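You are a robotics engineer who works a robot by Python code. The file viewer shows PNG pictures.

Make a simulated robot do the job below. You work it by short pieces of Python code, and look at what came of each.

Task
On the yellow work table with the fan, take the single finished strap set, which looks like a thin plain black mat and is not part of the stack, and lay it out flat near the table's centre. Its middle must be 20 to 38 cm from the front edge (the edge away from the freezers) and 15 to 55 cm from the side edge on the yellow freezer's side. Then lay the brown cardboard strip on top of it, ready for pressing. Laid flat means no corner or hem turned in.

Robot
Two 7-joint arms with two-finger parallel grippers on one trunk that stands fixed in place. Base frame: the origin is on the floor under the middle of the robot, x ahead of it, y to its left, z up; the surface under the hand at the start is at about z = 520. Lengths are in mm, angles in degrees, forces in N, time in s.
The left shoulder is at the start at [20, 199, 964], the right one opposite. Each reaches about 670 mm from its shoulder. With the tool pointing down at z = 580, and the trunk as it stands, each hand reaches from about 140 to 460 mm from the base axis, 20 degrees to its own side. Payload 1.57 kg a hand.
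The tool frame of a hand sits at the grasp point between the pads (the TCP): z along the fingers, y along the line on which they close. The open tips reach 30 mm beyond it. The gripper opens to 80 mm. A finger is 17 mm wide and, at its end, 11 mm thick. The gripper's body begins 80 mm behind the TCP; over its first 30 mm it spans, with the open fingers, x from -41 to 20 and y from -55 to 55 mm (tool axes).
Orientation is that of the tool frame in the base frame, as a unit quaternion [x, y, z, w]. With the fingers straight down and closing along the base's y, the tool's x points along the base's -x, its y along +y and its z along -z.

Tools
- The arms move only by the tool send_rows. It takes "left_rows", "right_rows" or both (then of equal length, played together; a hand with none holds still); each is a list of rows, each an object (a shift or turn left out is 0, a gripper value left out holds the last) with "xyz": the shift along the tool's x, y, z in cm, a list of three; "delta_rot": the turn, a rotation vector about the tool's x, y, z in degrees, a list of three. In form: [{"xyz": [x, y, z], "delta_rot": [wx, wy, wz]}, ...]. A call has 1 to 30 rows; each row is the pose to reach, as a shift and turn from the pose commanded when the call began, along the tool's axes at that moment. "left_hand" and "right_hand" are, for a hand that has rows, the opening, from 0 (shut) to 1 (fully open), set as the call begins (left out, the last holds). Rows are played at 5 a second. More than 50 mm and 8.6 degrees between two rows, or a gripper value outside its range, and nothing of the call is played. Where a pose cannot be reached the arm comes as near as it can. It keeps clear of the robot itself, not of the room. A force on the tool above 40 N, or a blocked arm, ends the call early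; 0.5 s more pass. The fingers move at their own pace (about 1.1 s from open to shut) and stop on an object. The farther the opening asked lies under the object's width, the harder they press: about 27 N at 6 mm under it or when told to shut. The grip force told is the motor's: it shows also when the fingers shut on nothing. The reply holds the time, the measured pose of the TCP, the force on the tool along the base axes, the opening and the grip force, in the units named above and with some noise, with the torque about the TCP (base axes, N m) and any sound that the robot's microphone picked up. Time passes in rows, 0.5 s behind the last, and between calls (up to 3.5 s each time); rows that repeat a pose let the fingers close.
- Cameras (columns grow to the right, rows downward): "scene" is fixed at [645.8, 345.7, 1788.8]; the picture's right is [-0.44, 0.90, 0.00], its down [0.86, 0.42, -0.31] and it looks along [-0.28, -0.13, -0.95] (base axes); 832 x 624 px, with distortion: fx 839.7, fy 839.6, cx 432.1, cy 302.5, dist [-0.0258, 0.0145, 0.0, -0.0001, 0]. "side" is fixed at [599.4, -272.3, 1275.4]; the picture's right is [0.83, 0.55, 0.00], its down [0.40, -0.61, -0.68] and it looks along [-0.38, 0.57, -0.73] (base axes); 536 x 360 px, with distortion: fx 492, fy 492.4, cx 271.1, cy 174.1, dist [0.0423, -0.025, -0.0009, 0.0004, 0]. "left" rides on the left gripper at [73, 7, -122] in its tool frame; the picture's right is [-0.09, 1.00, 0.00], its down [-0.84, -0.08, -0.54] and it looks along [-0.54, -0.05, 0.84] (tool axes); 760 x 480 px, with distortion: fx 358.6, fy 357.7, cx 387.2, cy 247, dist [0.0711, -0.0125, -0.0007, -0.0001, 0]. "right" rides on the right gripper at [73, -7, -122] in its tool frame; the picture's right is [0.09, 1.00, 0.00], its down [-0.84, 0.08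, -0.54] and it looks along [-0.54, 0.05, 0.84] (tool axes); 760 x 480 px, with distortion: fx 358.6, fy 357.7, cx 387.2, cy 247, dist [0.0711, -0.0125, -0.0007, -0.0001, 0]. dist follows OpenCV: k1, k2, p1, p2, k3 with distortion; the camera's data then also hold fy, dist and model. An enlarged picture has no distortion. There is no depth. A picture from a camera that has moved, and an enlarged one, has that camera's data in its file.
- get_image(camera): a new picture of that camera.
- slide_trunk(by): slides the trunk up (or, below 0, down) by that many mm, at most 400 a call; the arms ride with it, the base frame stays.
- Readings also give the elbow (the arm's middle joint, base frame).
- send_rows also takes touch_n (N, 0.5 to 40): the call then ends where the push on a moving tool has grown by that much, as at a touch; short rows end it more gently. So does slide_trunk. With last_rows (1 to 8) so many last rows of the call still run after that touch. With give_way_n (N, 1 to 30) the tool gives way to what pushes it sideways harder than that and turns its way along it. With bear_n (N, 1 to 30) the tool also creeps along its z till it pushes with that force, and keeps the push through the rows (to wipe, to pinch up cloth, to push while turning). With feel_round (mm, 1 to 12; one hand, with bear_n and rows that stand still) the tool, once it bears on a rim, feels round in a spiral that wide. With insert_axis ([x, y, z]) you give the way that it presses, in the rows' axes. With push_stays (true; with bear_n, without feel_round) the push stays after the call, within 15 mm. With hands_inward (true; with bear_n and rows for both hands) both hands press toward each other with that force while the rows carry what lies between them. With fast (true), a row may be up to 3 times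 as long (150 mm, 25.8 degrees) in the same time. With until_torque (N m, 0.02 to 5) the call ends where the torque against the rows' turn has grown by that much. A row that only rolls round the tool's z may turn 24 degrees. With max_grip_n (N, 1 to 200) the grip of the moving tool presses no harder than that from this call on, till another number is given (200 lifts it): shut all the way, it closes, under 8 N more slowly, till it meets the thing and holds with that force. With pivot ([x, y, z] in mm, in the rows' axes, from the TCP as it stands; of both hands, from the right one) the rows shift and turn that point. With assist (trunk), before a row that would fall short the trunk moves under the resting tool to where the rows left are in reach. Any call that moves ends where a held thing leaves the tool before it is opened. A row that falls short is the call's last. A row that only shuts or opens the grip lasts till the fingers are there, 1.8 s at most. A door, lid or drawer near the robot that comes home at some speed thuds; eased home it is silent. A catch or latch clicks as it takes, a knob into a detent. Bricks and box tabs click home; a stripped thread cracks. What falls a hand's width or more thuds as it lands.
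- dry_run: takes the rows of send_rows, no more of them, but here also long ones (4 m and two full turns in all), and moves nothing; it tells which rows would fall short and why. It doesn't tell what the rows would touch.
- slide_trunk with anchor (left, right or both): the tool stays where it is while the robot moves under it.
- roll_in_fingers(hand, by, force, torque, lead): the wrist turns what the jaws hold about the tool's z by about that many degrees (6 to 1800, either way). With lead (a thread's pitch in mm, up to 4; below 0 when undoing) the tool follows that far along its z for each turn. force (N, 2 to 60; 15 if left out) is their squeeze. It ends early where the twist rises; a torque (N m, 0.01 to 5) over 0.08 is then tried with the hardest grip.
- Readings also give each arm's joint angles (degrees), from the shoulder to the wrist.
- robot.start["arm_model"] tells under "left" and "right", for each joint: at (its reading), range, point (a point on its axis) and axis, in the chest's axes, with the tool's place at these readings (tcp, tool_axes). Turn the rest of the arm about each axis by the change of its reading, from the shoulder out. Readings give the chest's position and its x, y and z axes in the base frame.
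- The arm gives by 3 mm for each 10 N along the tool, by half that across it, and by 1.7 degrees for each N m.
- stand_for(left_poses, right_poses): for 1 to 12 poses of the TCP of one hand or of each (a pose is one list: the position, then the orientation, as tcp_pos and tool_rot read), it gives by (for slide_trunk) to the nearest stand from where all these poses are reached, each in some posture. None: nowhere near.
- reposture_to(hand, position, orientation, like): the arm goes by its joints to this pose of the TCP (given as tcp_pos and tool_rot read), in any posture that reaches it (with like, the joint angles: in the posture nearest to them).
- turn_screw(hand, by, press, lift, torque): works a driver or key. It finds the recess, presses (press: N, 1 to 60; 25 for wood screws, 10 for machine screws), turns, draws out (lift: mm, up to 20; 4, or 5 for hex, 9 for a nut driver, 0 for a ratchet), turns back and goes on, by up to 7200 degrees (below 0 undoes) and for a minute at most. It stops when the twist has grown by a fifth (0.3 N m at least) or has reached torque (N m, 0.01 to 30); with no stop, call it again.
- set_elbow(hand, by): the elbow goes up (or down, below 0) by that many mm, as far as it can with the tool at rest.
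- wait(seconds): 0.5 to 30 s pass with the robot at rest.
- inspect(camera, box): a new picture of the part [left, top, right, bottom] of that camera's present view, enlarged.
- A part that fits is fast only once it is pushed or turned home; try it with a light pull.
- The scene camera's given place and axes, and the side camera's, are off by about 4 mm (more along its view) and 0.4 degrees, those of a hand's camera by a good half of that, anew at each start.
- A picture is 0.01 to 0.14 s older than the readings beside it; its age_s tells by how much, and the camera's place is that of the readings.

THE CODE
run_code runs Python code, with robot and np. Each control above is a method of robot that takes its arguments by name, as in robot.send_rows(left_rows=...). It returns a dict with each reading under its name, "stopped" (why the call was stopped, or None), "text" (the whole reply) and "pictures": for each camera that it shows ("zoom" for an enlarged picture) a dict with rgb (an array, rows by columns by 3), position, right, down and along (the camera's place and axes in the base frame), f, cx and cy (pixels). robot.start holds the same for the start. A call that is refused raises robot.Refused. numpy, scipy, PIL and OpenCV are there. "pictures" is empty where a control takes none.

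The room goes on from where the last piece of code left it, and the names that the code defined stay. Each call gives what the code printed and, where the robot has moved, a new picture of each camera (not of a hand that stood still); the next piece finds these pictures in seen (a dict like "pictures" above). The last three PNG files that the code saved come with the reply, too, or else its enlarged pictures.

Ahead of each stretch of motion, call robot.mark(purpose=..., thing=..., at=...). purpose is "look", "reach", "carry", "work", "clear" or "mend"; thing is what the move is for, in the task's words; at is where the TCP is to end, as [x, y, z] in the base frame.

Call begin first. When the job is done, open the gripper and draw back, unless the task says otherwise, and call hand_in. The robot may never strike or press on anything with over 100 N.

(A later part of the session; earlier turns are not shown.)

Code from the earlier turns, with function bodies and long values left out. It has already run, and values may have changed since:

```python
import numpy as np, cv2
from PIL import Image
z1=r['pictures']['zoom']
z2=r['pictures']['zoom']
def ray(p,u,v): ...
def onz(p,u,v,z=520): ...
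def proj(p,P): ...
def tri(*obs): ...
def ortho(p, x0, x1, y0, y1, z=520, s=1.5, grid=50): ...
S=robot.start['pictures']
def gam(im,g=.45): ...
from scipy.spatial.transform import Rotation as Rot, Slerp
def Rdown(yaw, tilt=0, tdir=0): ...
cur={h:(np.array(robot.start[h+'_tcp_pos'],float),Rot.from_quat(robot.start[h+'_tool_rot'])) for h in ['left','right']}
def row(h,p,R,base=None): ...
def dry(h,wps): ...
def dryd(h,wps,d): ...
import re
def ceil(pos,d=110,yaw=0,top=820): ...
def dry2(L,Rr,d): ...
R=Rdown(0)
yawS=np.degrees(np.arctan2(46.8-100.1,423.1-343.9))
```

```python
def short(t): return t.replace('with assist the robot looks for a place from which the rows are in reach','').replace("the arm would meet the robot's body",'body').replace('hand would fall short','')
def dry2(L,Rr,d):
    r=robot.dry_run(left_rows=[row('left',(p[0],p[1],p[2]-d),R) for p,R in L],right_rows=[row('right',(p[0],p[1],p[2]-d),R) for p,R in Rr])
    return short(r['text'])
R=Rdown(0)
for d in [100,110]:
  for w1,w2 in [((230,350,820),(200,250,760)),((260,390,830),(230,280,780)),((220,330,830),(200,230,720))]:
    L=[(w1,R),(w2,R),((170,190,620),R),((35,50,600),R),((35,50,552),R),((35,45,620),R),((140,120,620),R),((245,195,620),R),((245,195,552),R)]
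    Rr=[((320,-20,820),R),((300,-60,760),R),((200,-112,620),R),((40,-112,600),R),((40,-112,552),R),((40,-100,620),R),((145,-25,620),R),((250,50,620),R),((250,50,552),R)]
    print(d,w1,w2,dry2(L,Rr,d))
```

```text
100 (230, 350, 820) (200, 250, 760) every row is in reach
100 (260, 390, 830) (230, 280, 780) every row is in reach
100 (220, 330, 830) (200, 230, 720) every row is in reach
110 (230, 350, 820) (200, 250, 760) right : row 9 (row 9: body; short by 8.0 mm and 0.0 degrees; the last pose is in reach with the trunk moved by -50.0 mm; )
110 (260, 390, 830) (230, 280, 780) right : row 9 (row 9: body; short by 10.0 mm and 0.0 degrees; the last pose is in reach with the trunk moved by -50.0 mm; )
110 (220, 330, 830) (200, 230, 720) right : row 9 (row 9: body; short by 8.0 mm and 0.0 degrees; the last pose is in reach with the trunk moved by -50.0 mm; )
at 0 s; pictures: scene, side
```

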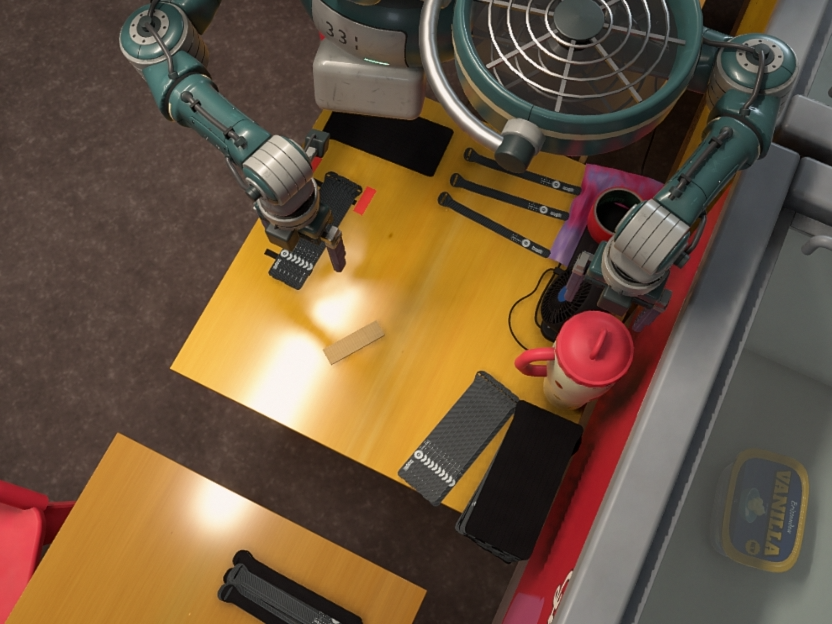

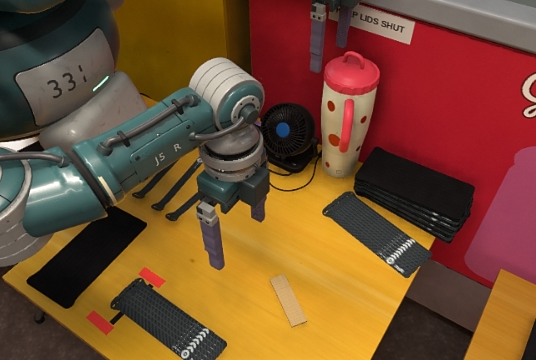

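```python
print('lid',tri((S['scene'],594,349),(S['side'],351,68),(S['left'],408,250)))
print('handle',tri((S['scene'],518,364),(S['side'],349,108),(S['left'],303,270)))
print('fan hub',tri((S['scene'],563,294),(S['side'],283,130),(S['left'],307,35)))
for nm,p in [('z1',z1),('z2',z2)]:
    Image.fromarray(gam(ortho(p,-60,200,-170,130,z=524,s=3,grid=20),.7)).save(nm+'.png')
RL=Rdown(-88);RR=Rdown(92)
for d in [90,100,110]:
    L=[((235,345,860),Rdown(-15)),((205,240,760),Rdown(-50)),((150,150,630),RL),((35,60,590),RL),((35,60,550),RL),((35,58,610),RL),((140,135,615),RL),((250,217,610),RL),((250,217,550),RL)]
    Rr=[((315,-20,800),Rdown(20)),((260,-70,720),Rdown(55)),((170,-115,630),RR),((41,-120,590),RR),((41,-120,550),RR),((41,-118,610),RR),((145,-40,615),RR),((250,40,610),RR),((250,40,550),RR)]
    print(d,dry2(L,Rr,d))
```

```text
lid (array([310.8, 411.6, 765.8]), [4.1, 4.9, 5.3])
handle (array([351.1, 337.2, 733.7]), [15.5, 13.0, 12.4])
fan hub (array([209.8, 348.9, 622.2]), [2.6, 3.6, 4.4])
90 every row is in reach
100 every row is in reach
110 every row is in reach
at 0 s; pictures: scene, side, z1.png, z2.png
```

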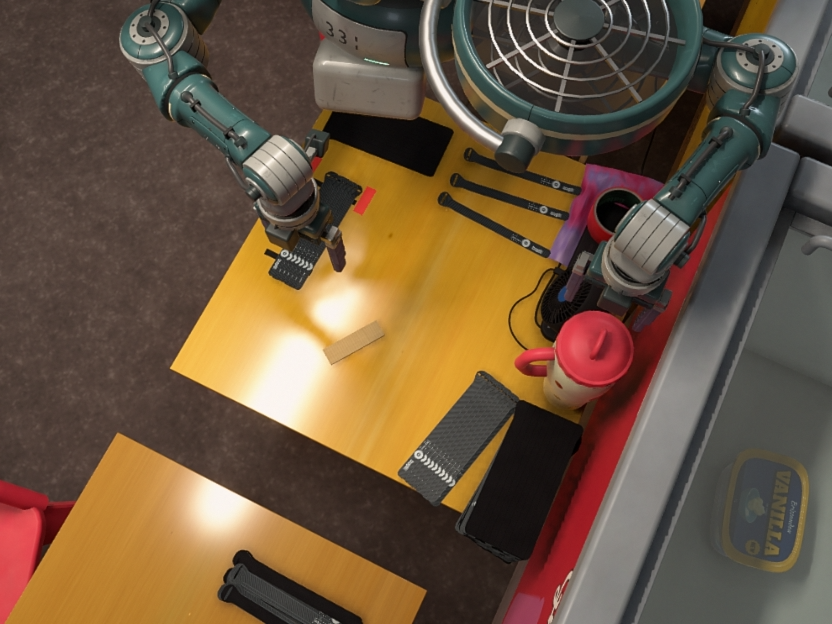

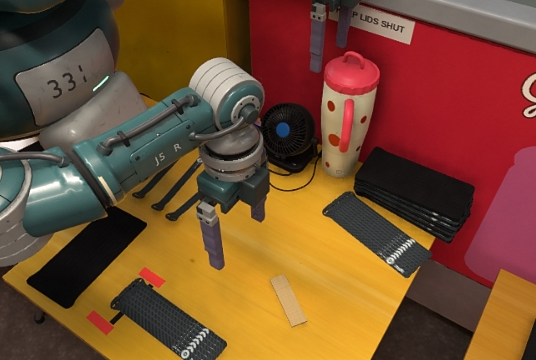

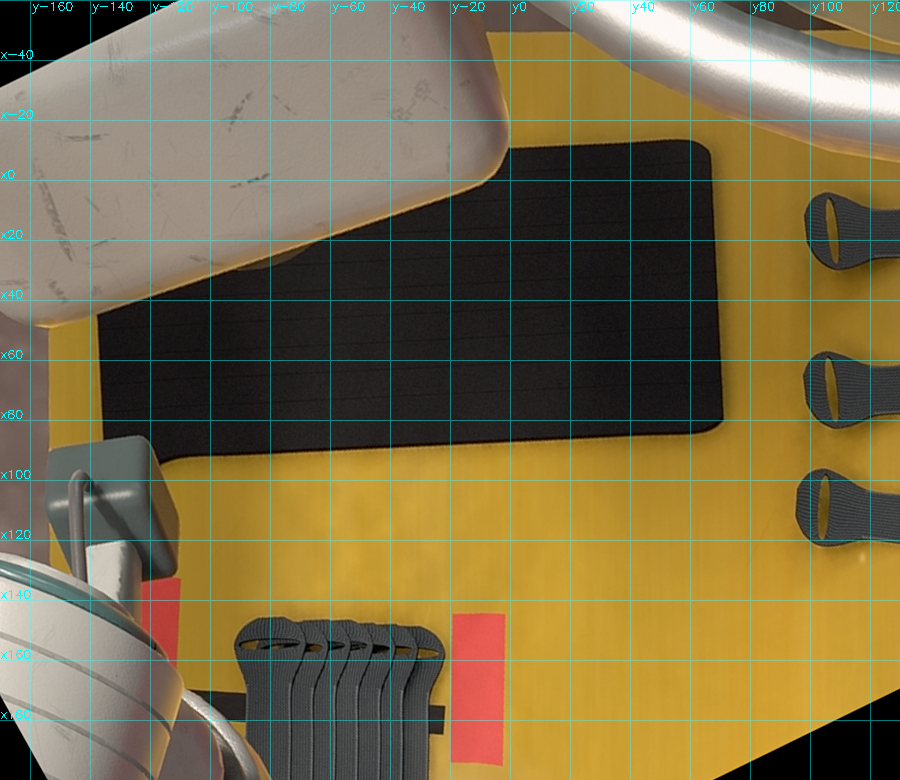

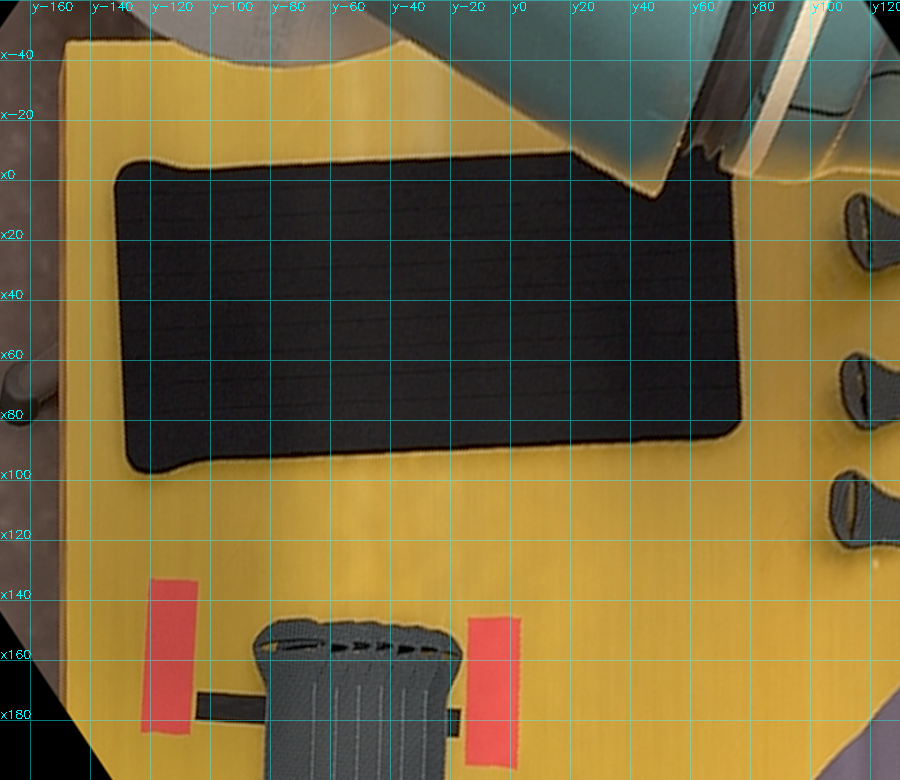

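```python
r=robot.inspect(camera='side',box=[280,0,536,170]); z7=r['pictures']['zoom']
r=robot.inspect(camera='scene',box=[540,130,832,420]); z8=r['pictures']['zoom']
def yz(p,u,v):
    o,d=ray(p,u,v); return [(y,round(float(o[2]+d[2]*(y-o[1])/d[1]))) for y in (450,460,470,480,490,500)]
print('side rim bottom',yz(S['side'],536,55),yz(S['side'],420,20))
print('left rim bottom',yz(S['left'],655,352),yz(S['left'],758,150))
print('scene rim edge',yz(S['scene'],570,563),yz(S['scene'],660,360))
```

```text
side rim bottom [(450, 871), (460, 865), (470, 860), (480, 854), (490, 849), (500, 843)] [(450, 872), (460, 867), (470, 861), (480, 856), (490, 850), (500, 844)]
left rim bottom [(450, 887), (460, 876), (470, 866), (480, 855), (490, 845), (500, 834)] [(450, 888), (460, 878), (470, 867), (480, 857), (490, 847), (500, 836)]
scene rim edge [(450, 1026), (460, 953), (470, 880), (480, 807), (490, 734), (500, 661)] [(450, 1055), (460, 984), (470, 914), (480, 844), (490, 773), (500, 703)]
at 0 s; pictures: 134_zoom.png, 135_zoom.png
```

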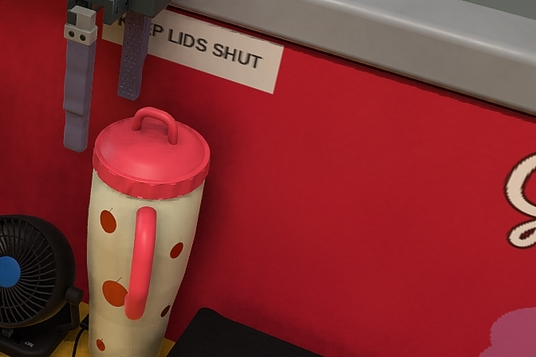

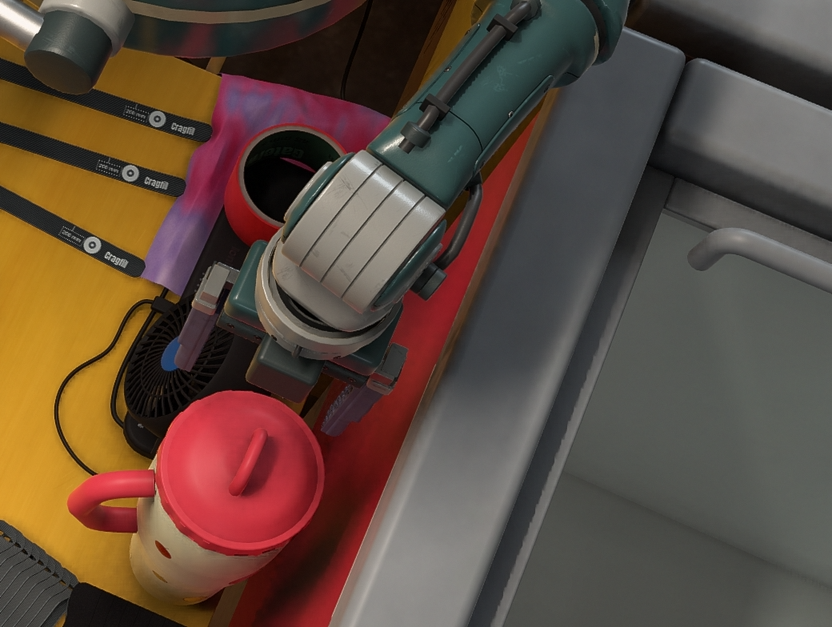

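```python
from scipy.interpolate import PchipInterpolator
def upd(r,hands=('left','right')):
    for h in hands:
        if h+'_tcp_pos' in r: cur[h]=(np.array(r[h+'_tcp_pos'],float),Rot.from_quat(r[h+'_tool_rot']))
def path(h,wps,n,ease=True):
    p0,R0=cur[h]
    P=np.array([p0]+[w[0] for w in wps],float); Rs=Rot.concatenate([R0]+[w[1] for w in wps])
    seg=np.maximum(np.linalg.norm(np.diff(P,axis=0),axis=1),np.degrees((Rs[:-1].inv()*Rs[1:]).magnitude())*5)+1e-3
    s=np.r_[0,np.cumsum(seg)];s/=s[-1]
    if ease and n>=4:
        k=max(2,n//5); v=np.minimum(1,np.minimum(np.arange(1,n+1),np.arange(n,0,-1))/(k+.5)); t=np.cumsum(v)/v.sum()
    else: t=np.arange(1,n+1)/n
    t=np.clip(t,0,1)
    pp=PchipInterpolator(s,P)(t); rr=Slerp(s,Rs)(t)
    return [row(h,pp[i],rr[i]) for i in range(n)]
def show(r):
    print('stopped',r['stopped'],'clock',r.get('clock'))
    for h in ('left','right'):
        print(h,*[r.get(h+'_'+k) for k in ('tcp_pos','tool_rot','wrist_force','ft_torque','width','grip_force','elbow','joint angles')])
    print('chest',r.get('chest position'))
RL=Rdown(-87.5);RR=Rdown(92.5)
robot.mark(purpose='reach',thing='single finished strap set',at=[44,-114,590])
r=robot.slide_trunk(by=100); upd(r); show(r)
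Lr=path('left',[((235,345,860),Rdown(-15)),((205,240,760),Rdown(-50)),((150,150,632),Rdown(-80)),((37,52,590),RL)],20)
Rr=path('right',[((315,-20,800),Rdown(20)),((260,-70,720),Rdown(52)),((170,-110,632),Rdown(82)),((44,-114,590),RR)],20)
t=robot.dry_run(left_rows=Lr,right_rows=Rr)['text']; print(t)
if 'every row' in t and not r['stopped']:
    r=robot.send_rows(left_rows=Lr,right_rows=Rr,left_hand=0.55,right_hand=0.55); upd(r); show(r)
```

```text
stopped None clock 1.8
left [268.7, 402.6, 907.4] [0.0, 1.0, 0.0, 0.0] [-0.3, -0.3, 0.0] [0.02, 0.03, -0.03] 80.1 0.1 [50.4, 433.7, 1105.8] [-4.7, 99.1, 9.4, 103.8, 99.9, -92.3, 15.2]
right [347.7, 20.3, 864.4] [0.001, 1.0, 0.0, 0.001] [-0.1, 0.6, 0.2] [0.0, 0.01, 0.0] 80.1 0.0 [261.3, -184.2, 1051.3] [86.2, 2.2, -82.2, 76.0, 84.4, -96.5, 73.3]
chest [-0.6, 0.2, 1065.1]
every row is in reach
stopped None clock 6.2
left [36.9, 50.4, 590.9] [0.691, 0.723, 0.002, 0.001] [0.1, 0.2, -1.3] [-0.02, -0.02, 0.0] 43.8 0.0 [-6.8, 263.7, 835.1] [-8.2, 22.3, -77.1, 111.4, -3.3, -88.0, -9.2]
right [44.4, -113.7, 590.4] [0.724, -0.69, 0.001, -0.001] [0.2, -0.1, -0.7] [0.02, 0.02, 0.03] 43.8 0.1 [142.1, -297.4, 880.3] [37.8, 29.0, -127.8, 119.5, 14.8, -75.5, 27.2]
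chest [-0.5, 0.2, 1063.8]
at 6 s; pictures: scene, right, left, side
```

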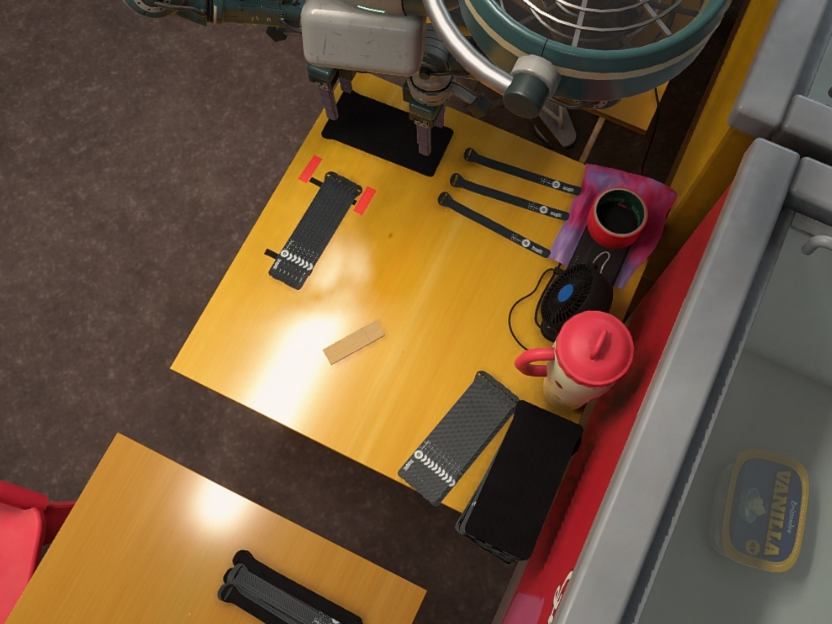

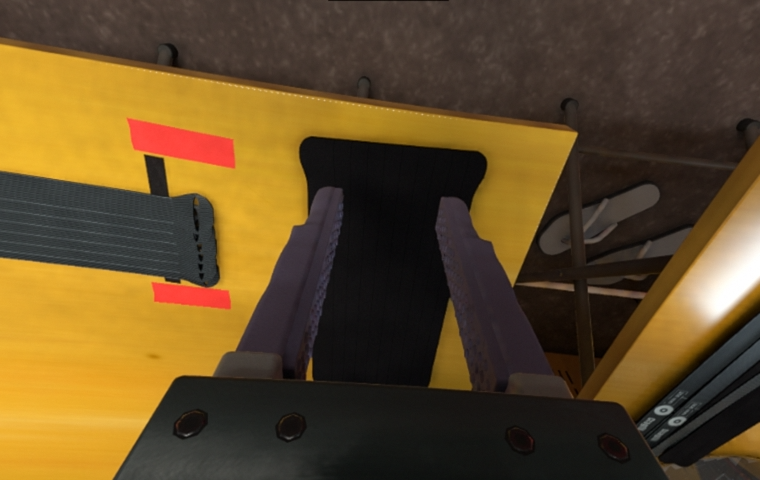

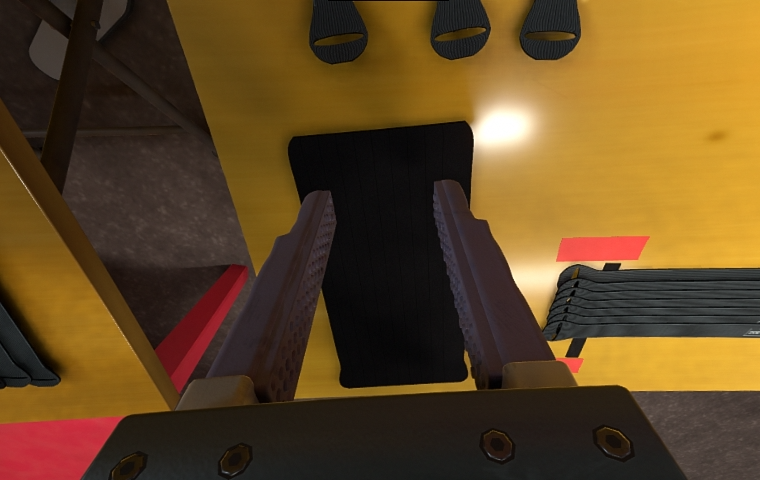

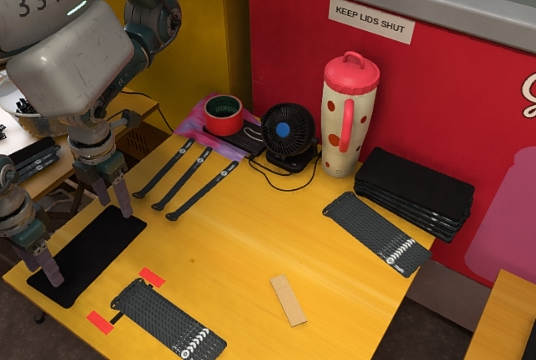

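```python
P1=dict(seen)
print(tri((seen['right'],229,291),(seen['left'],556,262)),tri((seen['right'],230,309),(seen['left'],562,238)),tri((seen['right'],155,302),(seen['left'],650,236)),tri((seen['right'],152,283),(seen['left'],640,260)))
ims=[]
for h in ('left','right'):
    ims.append(gam(ortho(seen[h],-40,130,-170,130,z=523,s=3,grid=20),.7))
Image.fromarray(np.vstack(ims)).save('a.png')
```

```text
(array([141.3, -14.5, 523. ]), [1.3, 1.3]) (array([142.1,   2.7, 522.1]), [0.9, 0.9]) (array([191.2,   2.4, 522.8]), [1.7, 1.7]) (array([190.2, -14.6, 523.3]), [2.2, 2.2])
at 6 s; pictures: a.png
```

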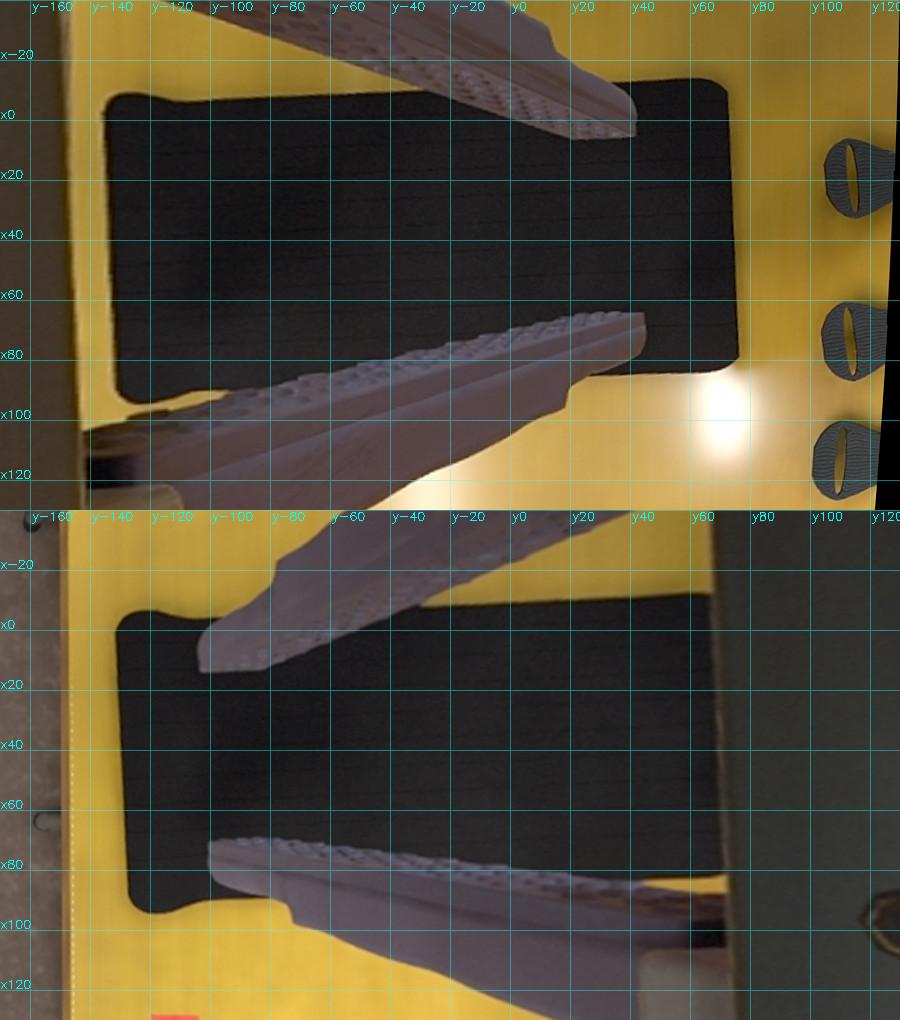

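```python
robot.mark(purpose='reach',thing='single finished strap set',at=[43,-112,553])
cur['left']=(np.array([37,51,590.5]),RL);cur['right']=(np.array([44.2,-113.8,590.4]),RR)
zs=[580,570,562,557,554,551]
Lr=[row('left',(36,54,z),RL) for z in zs];Rr=[row('right',(43,-112,z),RR) for z in zs]
r=robot.send_rows(left_rows=Lr,right_rows=Rr,touch_n=3); upd(r); show(r); print(r['text'])
```

```text
stopped stopped in row 6 (left hand): the force on the tool changed by as much as was asked; the commanded pose now lies on the row's line, as far along as the tool got clock 8.8
left [36.9, 53.7, 552.7] [0.691, 0.723, 0.001, 0.0] [0.0, 0.2, 1.4] [0.0, 0.01, 0.0] 43.8 0.1 [-8.2, 259.9, 830.9] [-7.8, 20.9, -76.9, 100.6, -3.0, -78.5, -9.0]
right [42.9, -111.5, 553.7] [0.724, -0.69, 0.0, 0.0] [-0.1, -0.2, 0.4] [0.01, 0.03, 0.06] 43.8 0.1 [122.8, -291.6, 869.4] [31.6, 27.8, -124.3, 107.8, 13.0, -68.7, 23.2]
chest [-0.4, 0.4, 1063.4]
clock: 8.8
left_tcp_pos: [36.9, 53.7, 552.7]
left_tool_rot: [0.691, 0.723, 0.001, 0.0]
left_wrist_force: [0.0, 0.2, 1.4]
left_ft_torque: [0.0, 0.01, 0.0]
left_width: 43.8
left_grip_force: 0.1
left_joint angles: [-7.8, 20.9, -76.9, 100.6, -3.0, -78.5, -9.0]
left_elbow: [-8.2, 259.9, 830.9]
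right_tcp_pos: [42.9, -111.5, 553.7]
right_tool_rot: [0.724, -0.69, 0.0, 0.0]
right_wrist_force: [-0.1, -0.2, 0.4]
right_ft_torque: [0.01, 0.03, 0.06]
right_width: 43.8
right_grip_force: 0.1
right_joint angles: [31.6, 27.8, -124.3, 107.8, 13.0, -68.7, 23.2]
right_elbow: [122.8, -291.6, 869.4]
left joints allow a turn about the tool's z of: [220.0, -170.0]
right joints allow a turn about the tool's z of: [250.0, -210.0]
trunk travel left (down, up): [-439.0, 801.0]
chest position: [-0.4, 0.4, 1063.4]
chest axes: [[1.0, 0.0, 0.0], [0.0, 1.0, 0.0001], [0.0, -0.0001, 1.0]]
stopped in row 6 (left hand): the force on the tool changed by as much as was asked; the commanded pose now lies on the row's line, as far along as the tool got
at 9 s; pictures: scene, right, left, side
```

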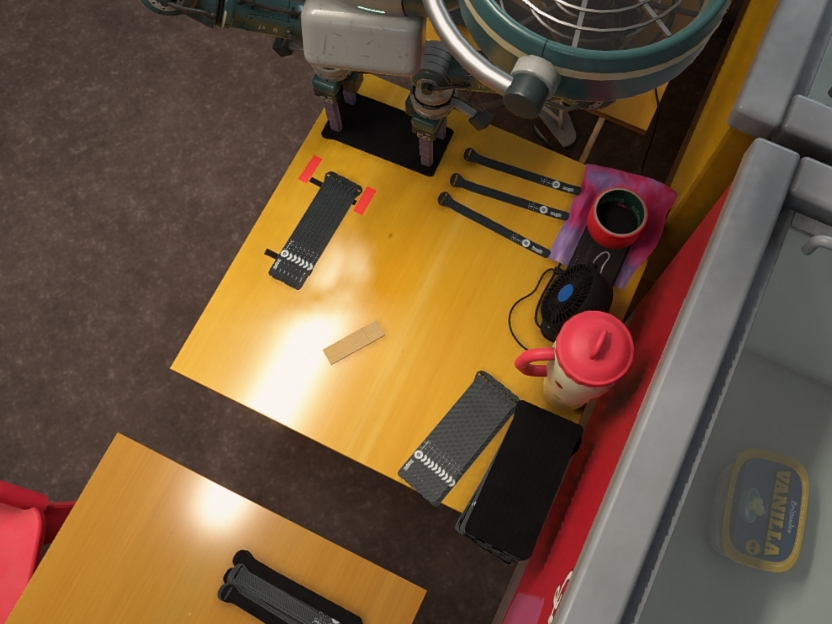

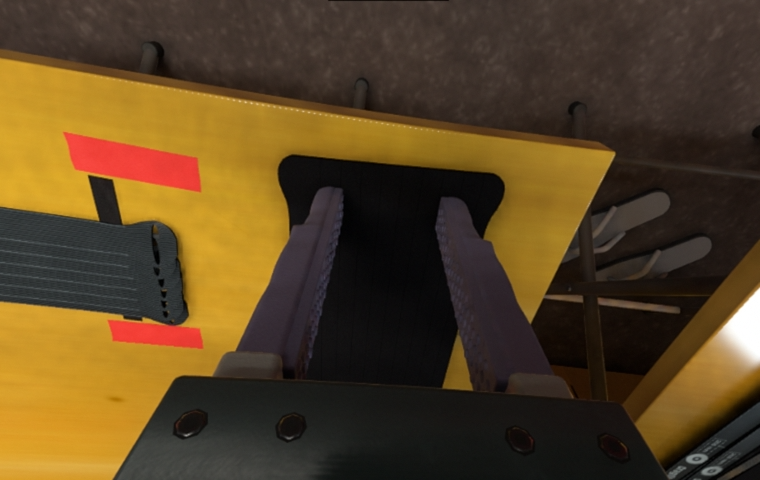

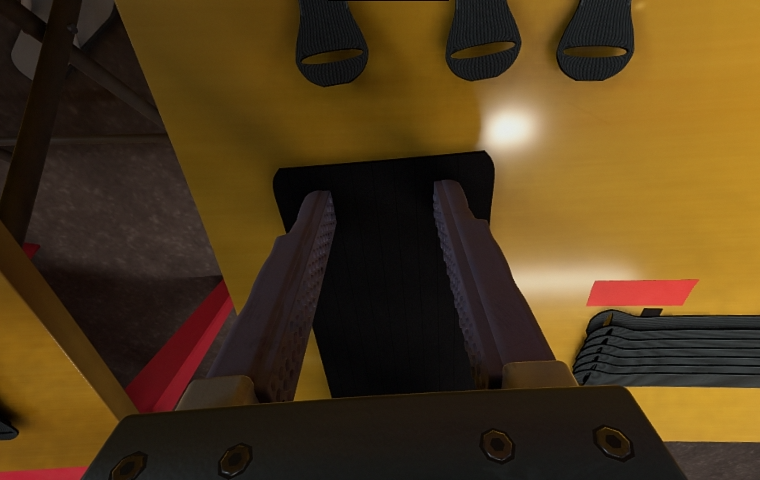

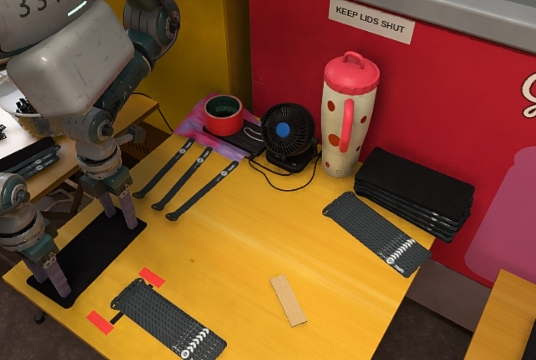

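```python
robot.mark(purpose='reach',thing='single finished strap set',at=[43,-112,552])
Z=[{'xyz':[0,0,0]}]
r=robot.send_rows(left_rows=Z*3,right_rows=Z*3,bear_n=7); upd(r); show(r)
r=robot.send_rows(left_rows=Z*4,right_rows=Z*4,bear_n=7,left_hand=0,right_hand=0); upd(r); show(r); print(r['text'][-300:])
```

```text
stopped None clock 9.7
left [36.9, 53.7, 552.4] [0.691, 0.723, 0.001, 0.0] [-0.4, 2.0, 7.1] [0.05, 0.02, 0.0] 43.8 0.0 [-5.4, 262.1, 829.9] [-7.8, 20.9, -76.9, 100.4, -3.0, -78.4, -9.0]
right [43.4, -111.4, 552.5] [0.724, -0.69, 0.0, 0.0] [0.0, -0.7, 7.1] [-0.03, 0.01, -0.04] 43.8 0.1 [123.8, -288.8, 868.6] [31.5, 27.7, -124.2, 107.5, 13.0, -68.6, 23.1]
chest [-0.4, 0.3, 1063.5]
stopped None clock 15.5
left [37.2, 50.9, 551.9] [0.689, 0.725, -0.004, 0.0] [0.7, -2.5, 6.1] [-0.13, -0.02, 0.06] 14.0 27.1 [-5.6, 259.6, 830.7] [-7.7, 20.9, -76.6, 100.5, -2.6, -78.2, -9.2]
right [43.5, -111.8, 552.5] [0.724, -0.689, -0.003, -0.002] [-0.5, 0.2, 5.5] [0.01, 0.04, 0.03] 0.1 8.8 [121.6, -291.3, 866.3] [31.4, 28.0, -124.2, 107.7, 12.6, -68.1, 23.0]
chest [-0.3, -0.2, 1063.4]
.3, 866.3]
left joints allow a turn about the tool's z of: [220.0, -170.0]
right joints allow a turn about the tool's z of: [250.0, -210.0]
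trunk travel left (down, up): [-439.0, 801.0]
chest position: [-0.3, -0.2, 1063.4]
chest axes: [[1.0, 0.0, 0.0001], [0.0, 1.0, -0.0006], [-0.0001, 0.0006, 1.0]]
at 16 s; pictures: scene, right, left, side
```

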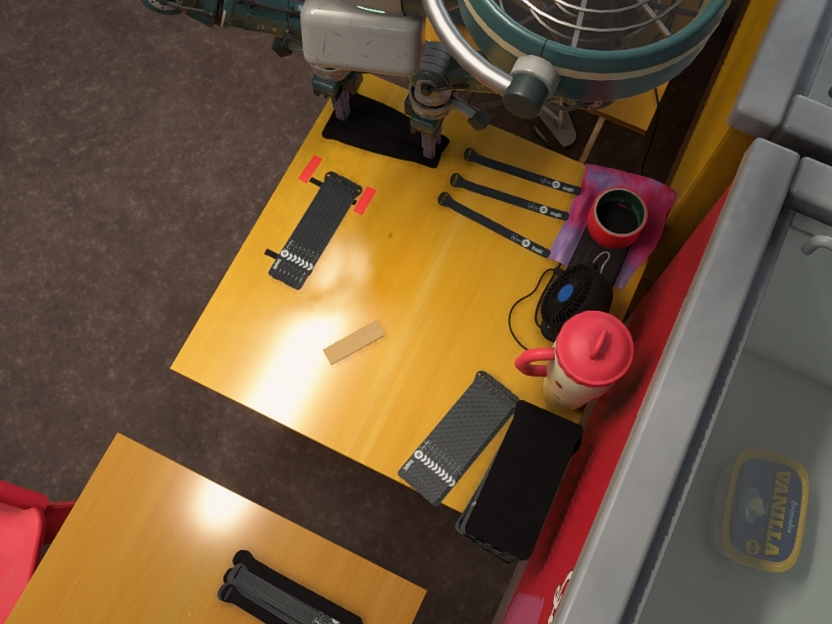

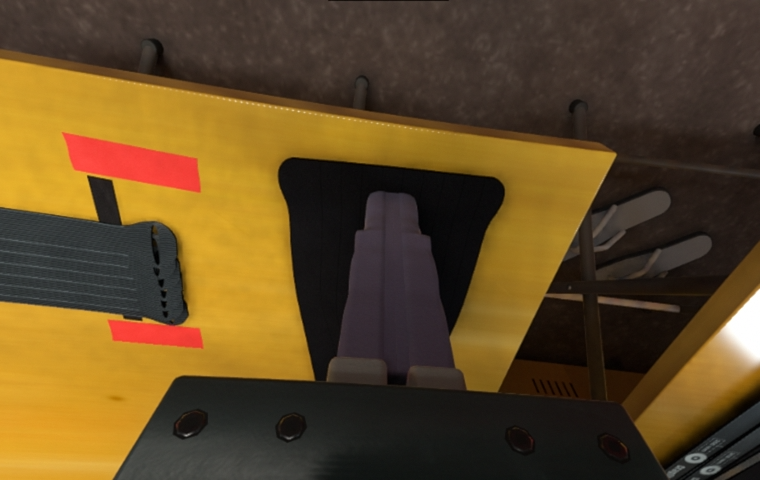

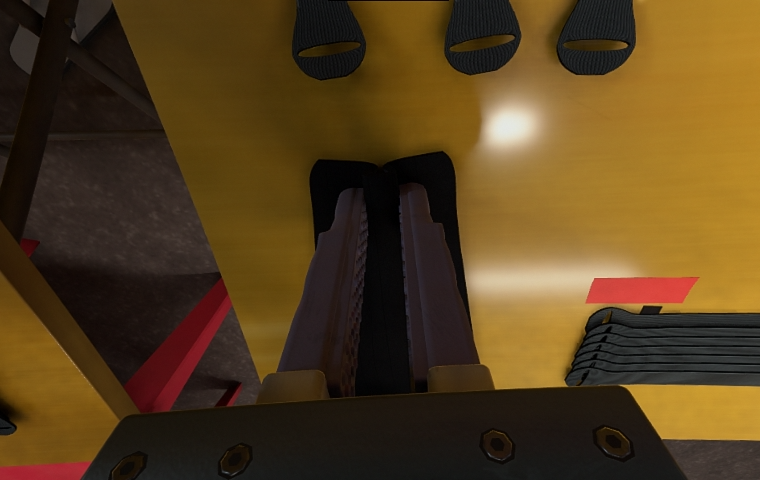

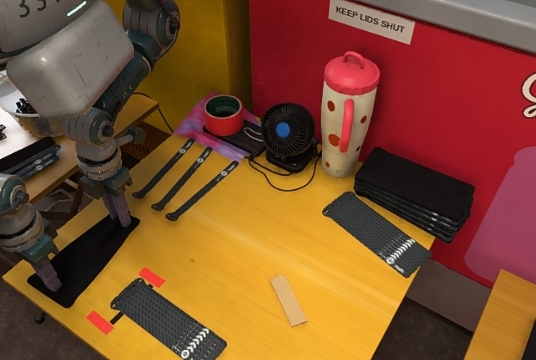

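```python
def zoom(cam,box,name,g=.5,k=1):
    z=robot.inspect(camera=cam,box=box)['pictures']['zoom']
    im=gam(z['rgb'],g)
    if k!=1: im=cv2.resize(im,None,fx=k,fy=k,interpolation=cv2.INTER_CUBIC)
    Image.fromarray(im).save(name); return z
za=zoom('side',[10,195,175,315],'a.png',.45,2)
zb=zoom('left',[280,120,490,270],'b.png',.45)
zc=zoom('scene',[310,80,470,190],'c.png',.45)
```

```text
at 16 s; pictures: a.png, b.png, c.png
```

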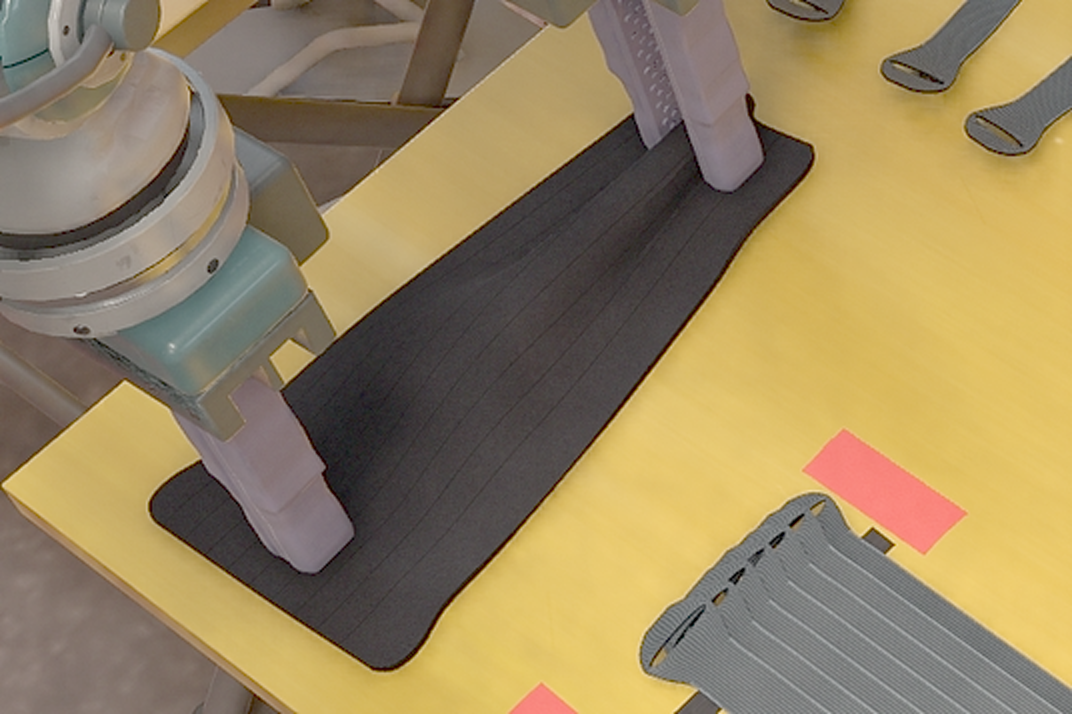

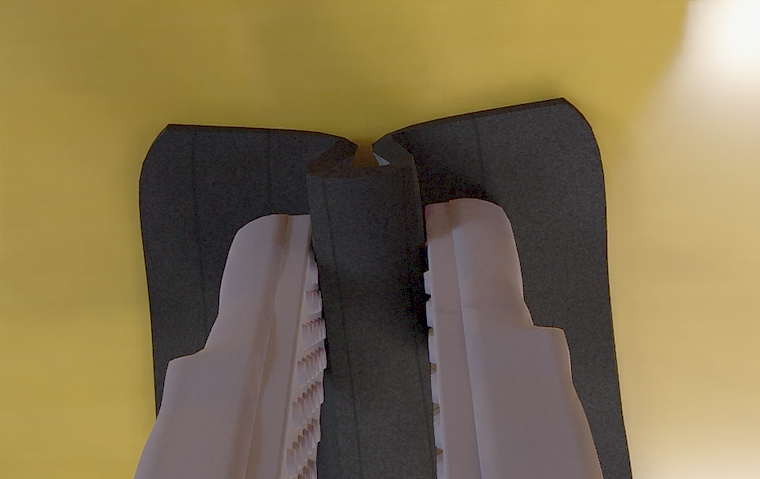

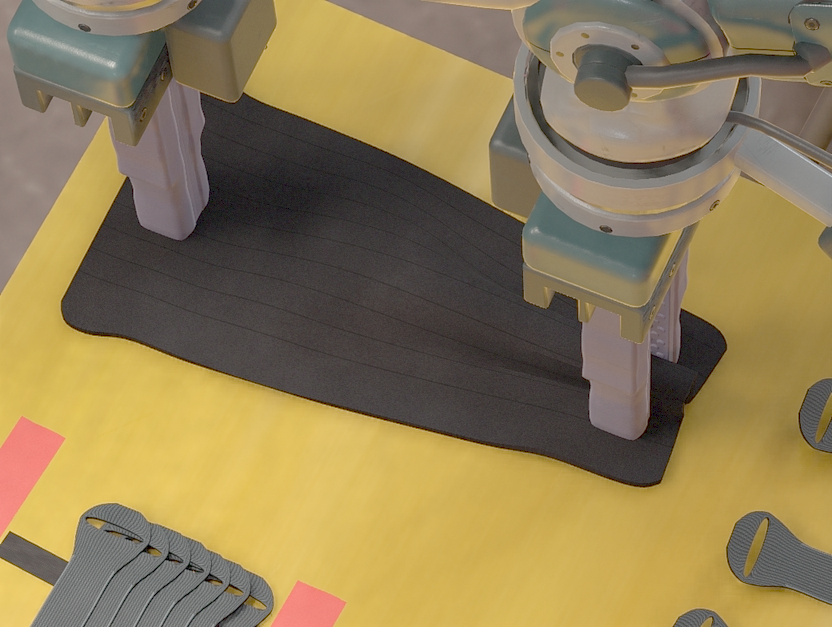

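```python
robot.mark(purpose='mend',thing='single finished strap set',at=[43,-109,552])
rows=[{'xyz':[-x,0,-z]} for x,z in [(0,.7),(.1,1.1),(.2,1.15),(.3,1.0),(.3,.7),(.3,.35)]]
r=robot.send_rows(right_rows=rows,right_hand=0.68); upd(r); show(r)
r=robot.send_rows(right_rows=Z*3,bear_n=11); upd(r); show(r)
r=robot.send_rows(right_rows=Z*1,bear_n=11,right_hand=0); upd(r); show(r)
```

```text
stopped None clock 17.0
left [37.7, 52.4, 553.3] [0.689, 0.725, -0.004, 0.0] [0.1, -1.5, 6.2] [-0.06, 0.0, -0.01] 14.0 26.2 [-4.3, 260.8, 833.2] [-7.7, 20.9, -76.6, 100.5, -2.6, -78.3, -9.2]
right [43.2, -108.9, 554.2] [0.724, -0.69, 0.001, 0.0] [-0.2, 0.3, 1.2] [-0.01, -0.04, -0.04] 54.2 0.0 [122.8, -289.2, 866.5] [31.0, 27.3, -123.7, 107.5, 12.9, -69.3, 22.9]
chest [-0.3, 0.0, 1063.5]
stopped None clock 17.8
left [37.8, 52.3, 553.2] [0.689, 0.725, -0.003, -0.001] [-0.1, -1.2, 6.9] [-0.07, 0.01, -0.02] 14.0 26.8 [-4.6, 259.4, 831.5] [-7.7, 20.9, -76.6, 100.4, -2.6, -78.3, -9.2]
right [43.0, -109.3, 552.7] [0.724, -0.69, 0.0, 0.0] [0.2, 0.6, 11.7] [0.01, 0.04, 0.0] 54.2 0.1 [122.8, -289.2, 866.5] [30.9, 27.3, -123.6, 107.2, 12.9, -68.9, 22.7]
chest [-0.3, -0.2, 1063.6]
stopped None clock 20.0
left [37.7, 52.6, 553.3] [0.689, 0.725, -0.004, 0.0] [1.2, -1.2, 6.3] [-0.14, -0.04, 0.03] 13.8 26.9 [-3.4, 259.6, 835.2] [-7.7, 21.0, -76.6, 100.6, -2.6, -78.1, -9.2]
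right [41.0, -107.9, 553.2] [0.725, -0.689, -0.007, 0.001] [-2.8, 0.6, 12.6] [0.1, 0.11, 0.07] 14.8 24.2 [122.9, -290.1, 865.2] [31.1, 27.4, -123.5, 107.4, 13.6, -68.5, 22.2]
chest [-0.5, 0.1, 1063.5]
at 20 s; pictures: scene, right, side
```

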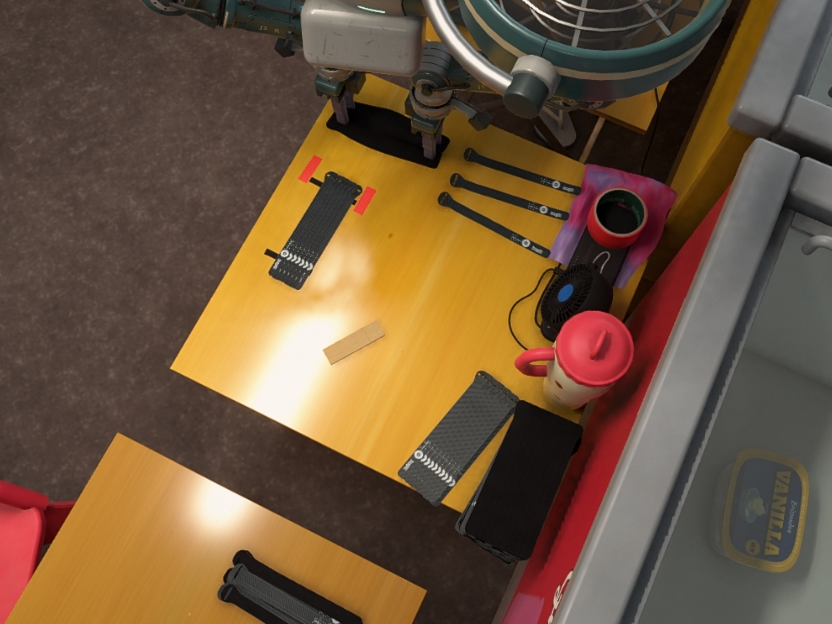

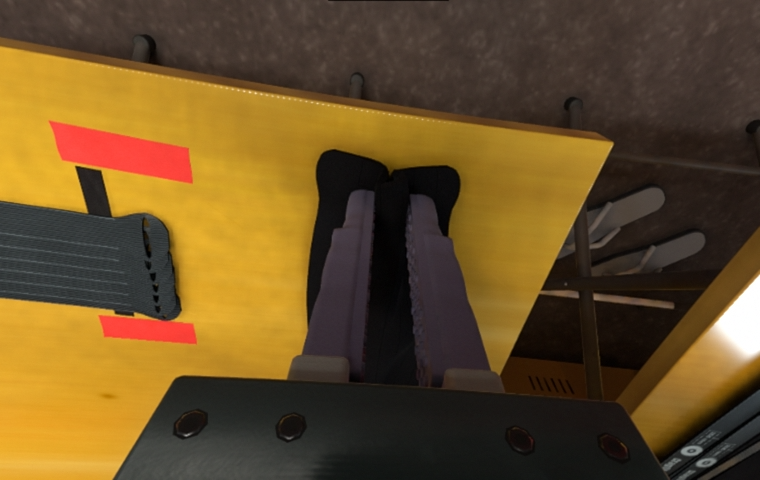

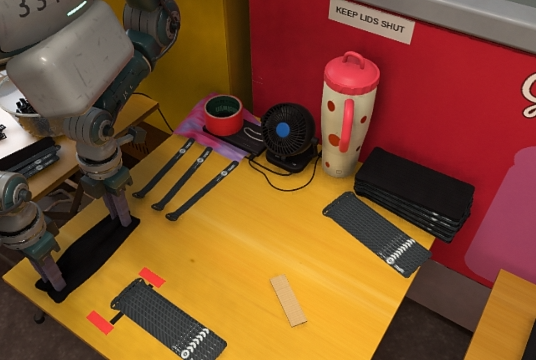

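```python
cur['left']=(np.array([36.8,53.6,550.5]),RL);cur['right']=(np.array([43,-109.2,549.3]),RR)
D=np.array([208,160,0.])
def carry(h):
    p,R=cur[h]; b=np.array([p[0],p[1],0])
    return path(h,[(b+[0,0,580],R),(b+D*.12+[0,0,607],R),(b+D*.5+[0,0,615],R),(b+D*.9+[0,0,607],R),(b+D+[0,0,590],R)],16)
Lr,Rr=carry('left'),carry('right')
t=robot.dry_run(left_rows=Lr+[row('left',cur['left'][0]+D,RL)],right_rows=Rr+[row('right',cur['right'][0]+D,RR)])['text'];print(t)
if 'every row' in t:
    robot.mark(purpose='carry',thing='single finished strap set',at=[251,51,553])
    r=robot.send_rows(left_rows=Lr,right_rows=Rr); upd(r); show(r)
    za=zoom('side',[120,150,330,300],'a.png',.45,2)
```

```text
right hand would fall short: row 17 (row 17: the arm would meet the robot's body; short by 4.0 mm and 0.0 degrees; the last pose is in reach with the trunk moved by -50.0 mm; with assist the robot looks for a place from which the rows are in reach)
at 20 s; pictures: scene, side
```

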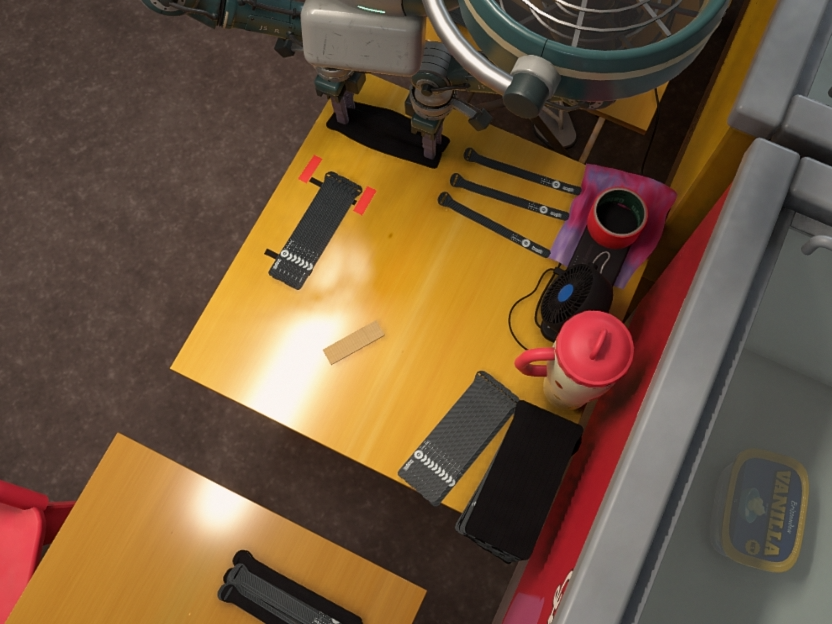

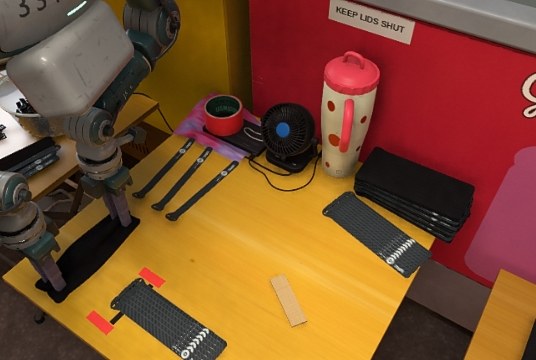

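```python
D=np.array([202,146,0.])
Lr,Rr=carry('left'),carry('right')
t=robot.dry_run(left_rows=Lr+[row('left',cur['left'][0]+D-[0,0,3],RL)],right_rows=Rr+[row('right',cur['right'][0]+D-[0,0,3],RR)])['text'];print(t)
if 'every row' in t:
    tgt={h:cur[h][0]+D for h in cur}
    robot.mark(purpose='carry',thing='single finished strap set',at=[245,37,553])
    r=robot.send_rows(left_rows=Lr,right_rows=Rr); upd(r); show(r)
    za=zoom('side',[120,150,330,300],'a.png',.45,2)
```

```text
every row is in reach
stopped None clock 23.7
left [237.5, 201.1, 590.3] [0.69, 0.723, -0.002, -0.001] [0.5, -0.5, -0.5] [-0.07, -0.03, 0.02] 13.8 26.4 [82.0, 341.6, 878.9] [14.3, 40.7, -53.9, 97.8, 36.5, -74.9, -41.2]
right [245.2, 36.8, 590.1] [0.725, -0.689, -0.003, 0.001] [-0.7, 1.1, -0.4] [0.03, 0.0, 0.04] 14.3 22.0 [192.5, -154.4, 899.7] [47.2, -4.7, -100.8, 62.9, 52.6, -67.6, -13.4]
chest [-0.4, 0.3, 1063.3]
at 24 s; pictures: scene, right, left, side, a.png
```

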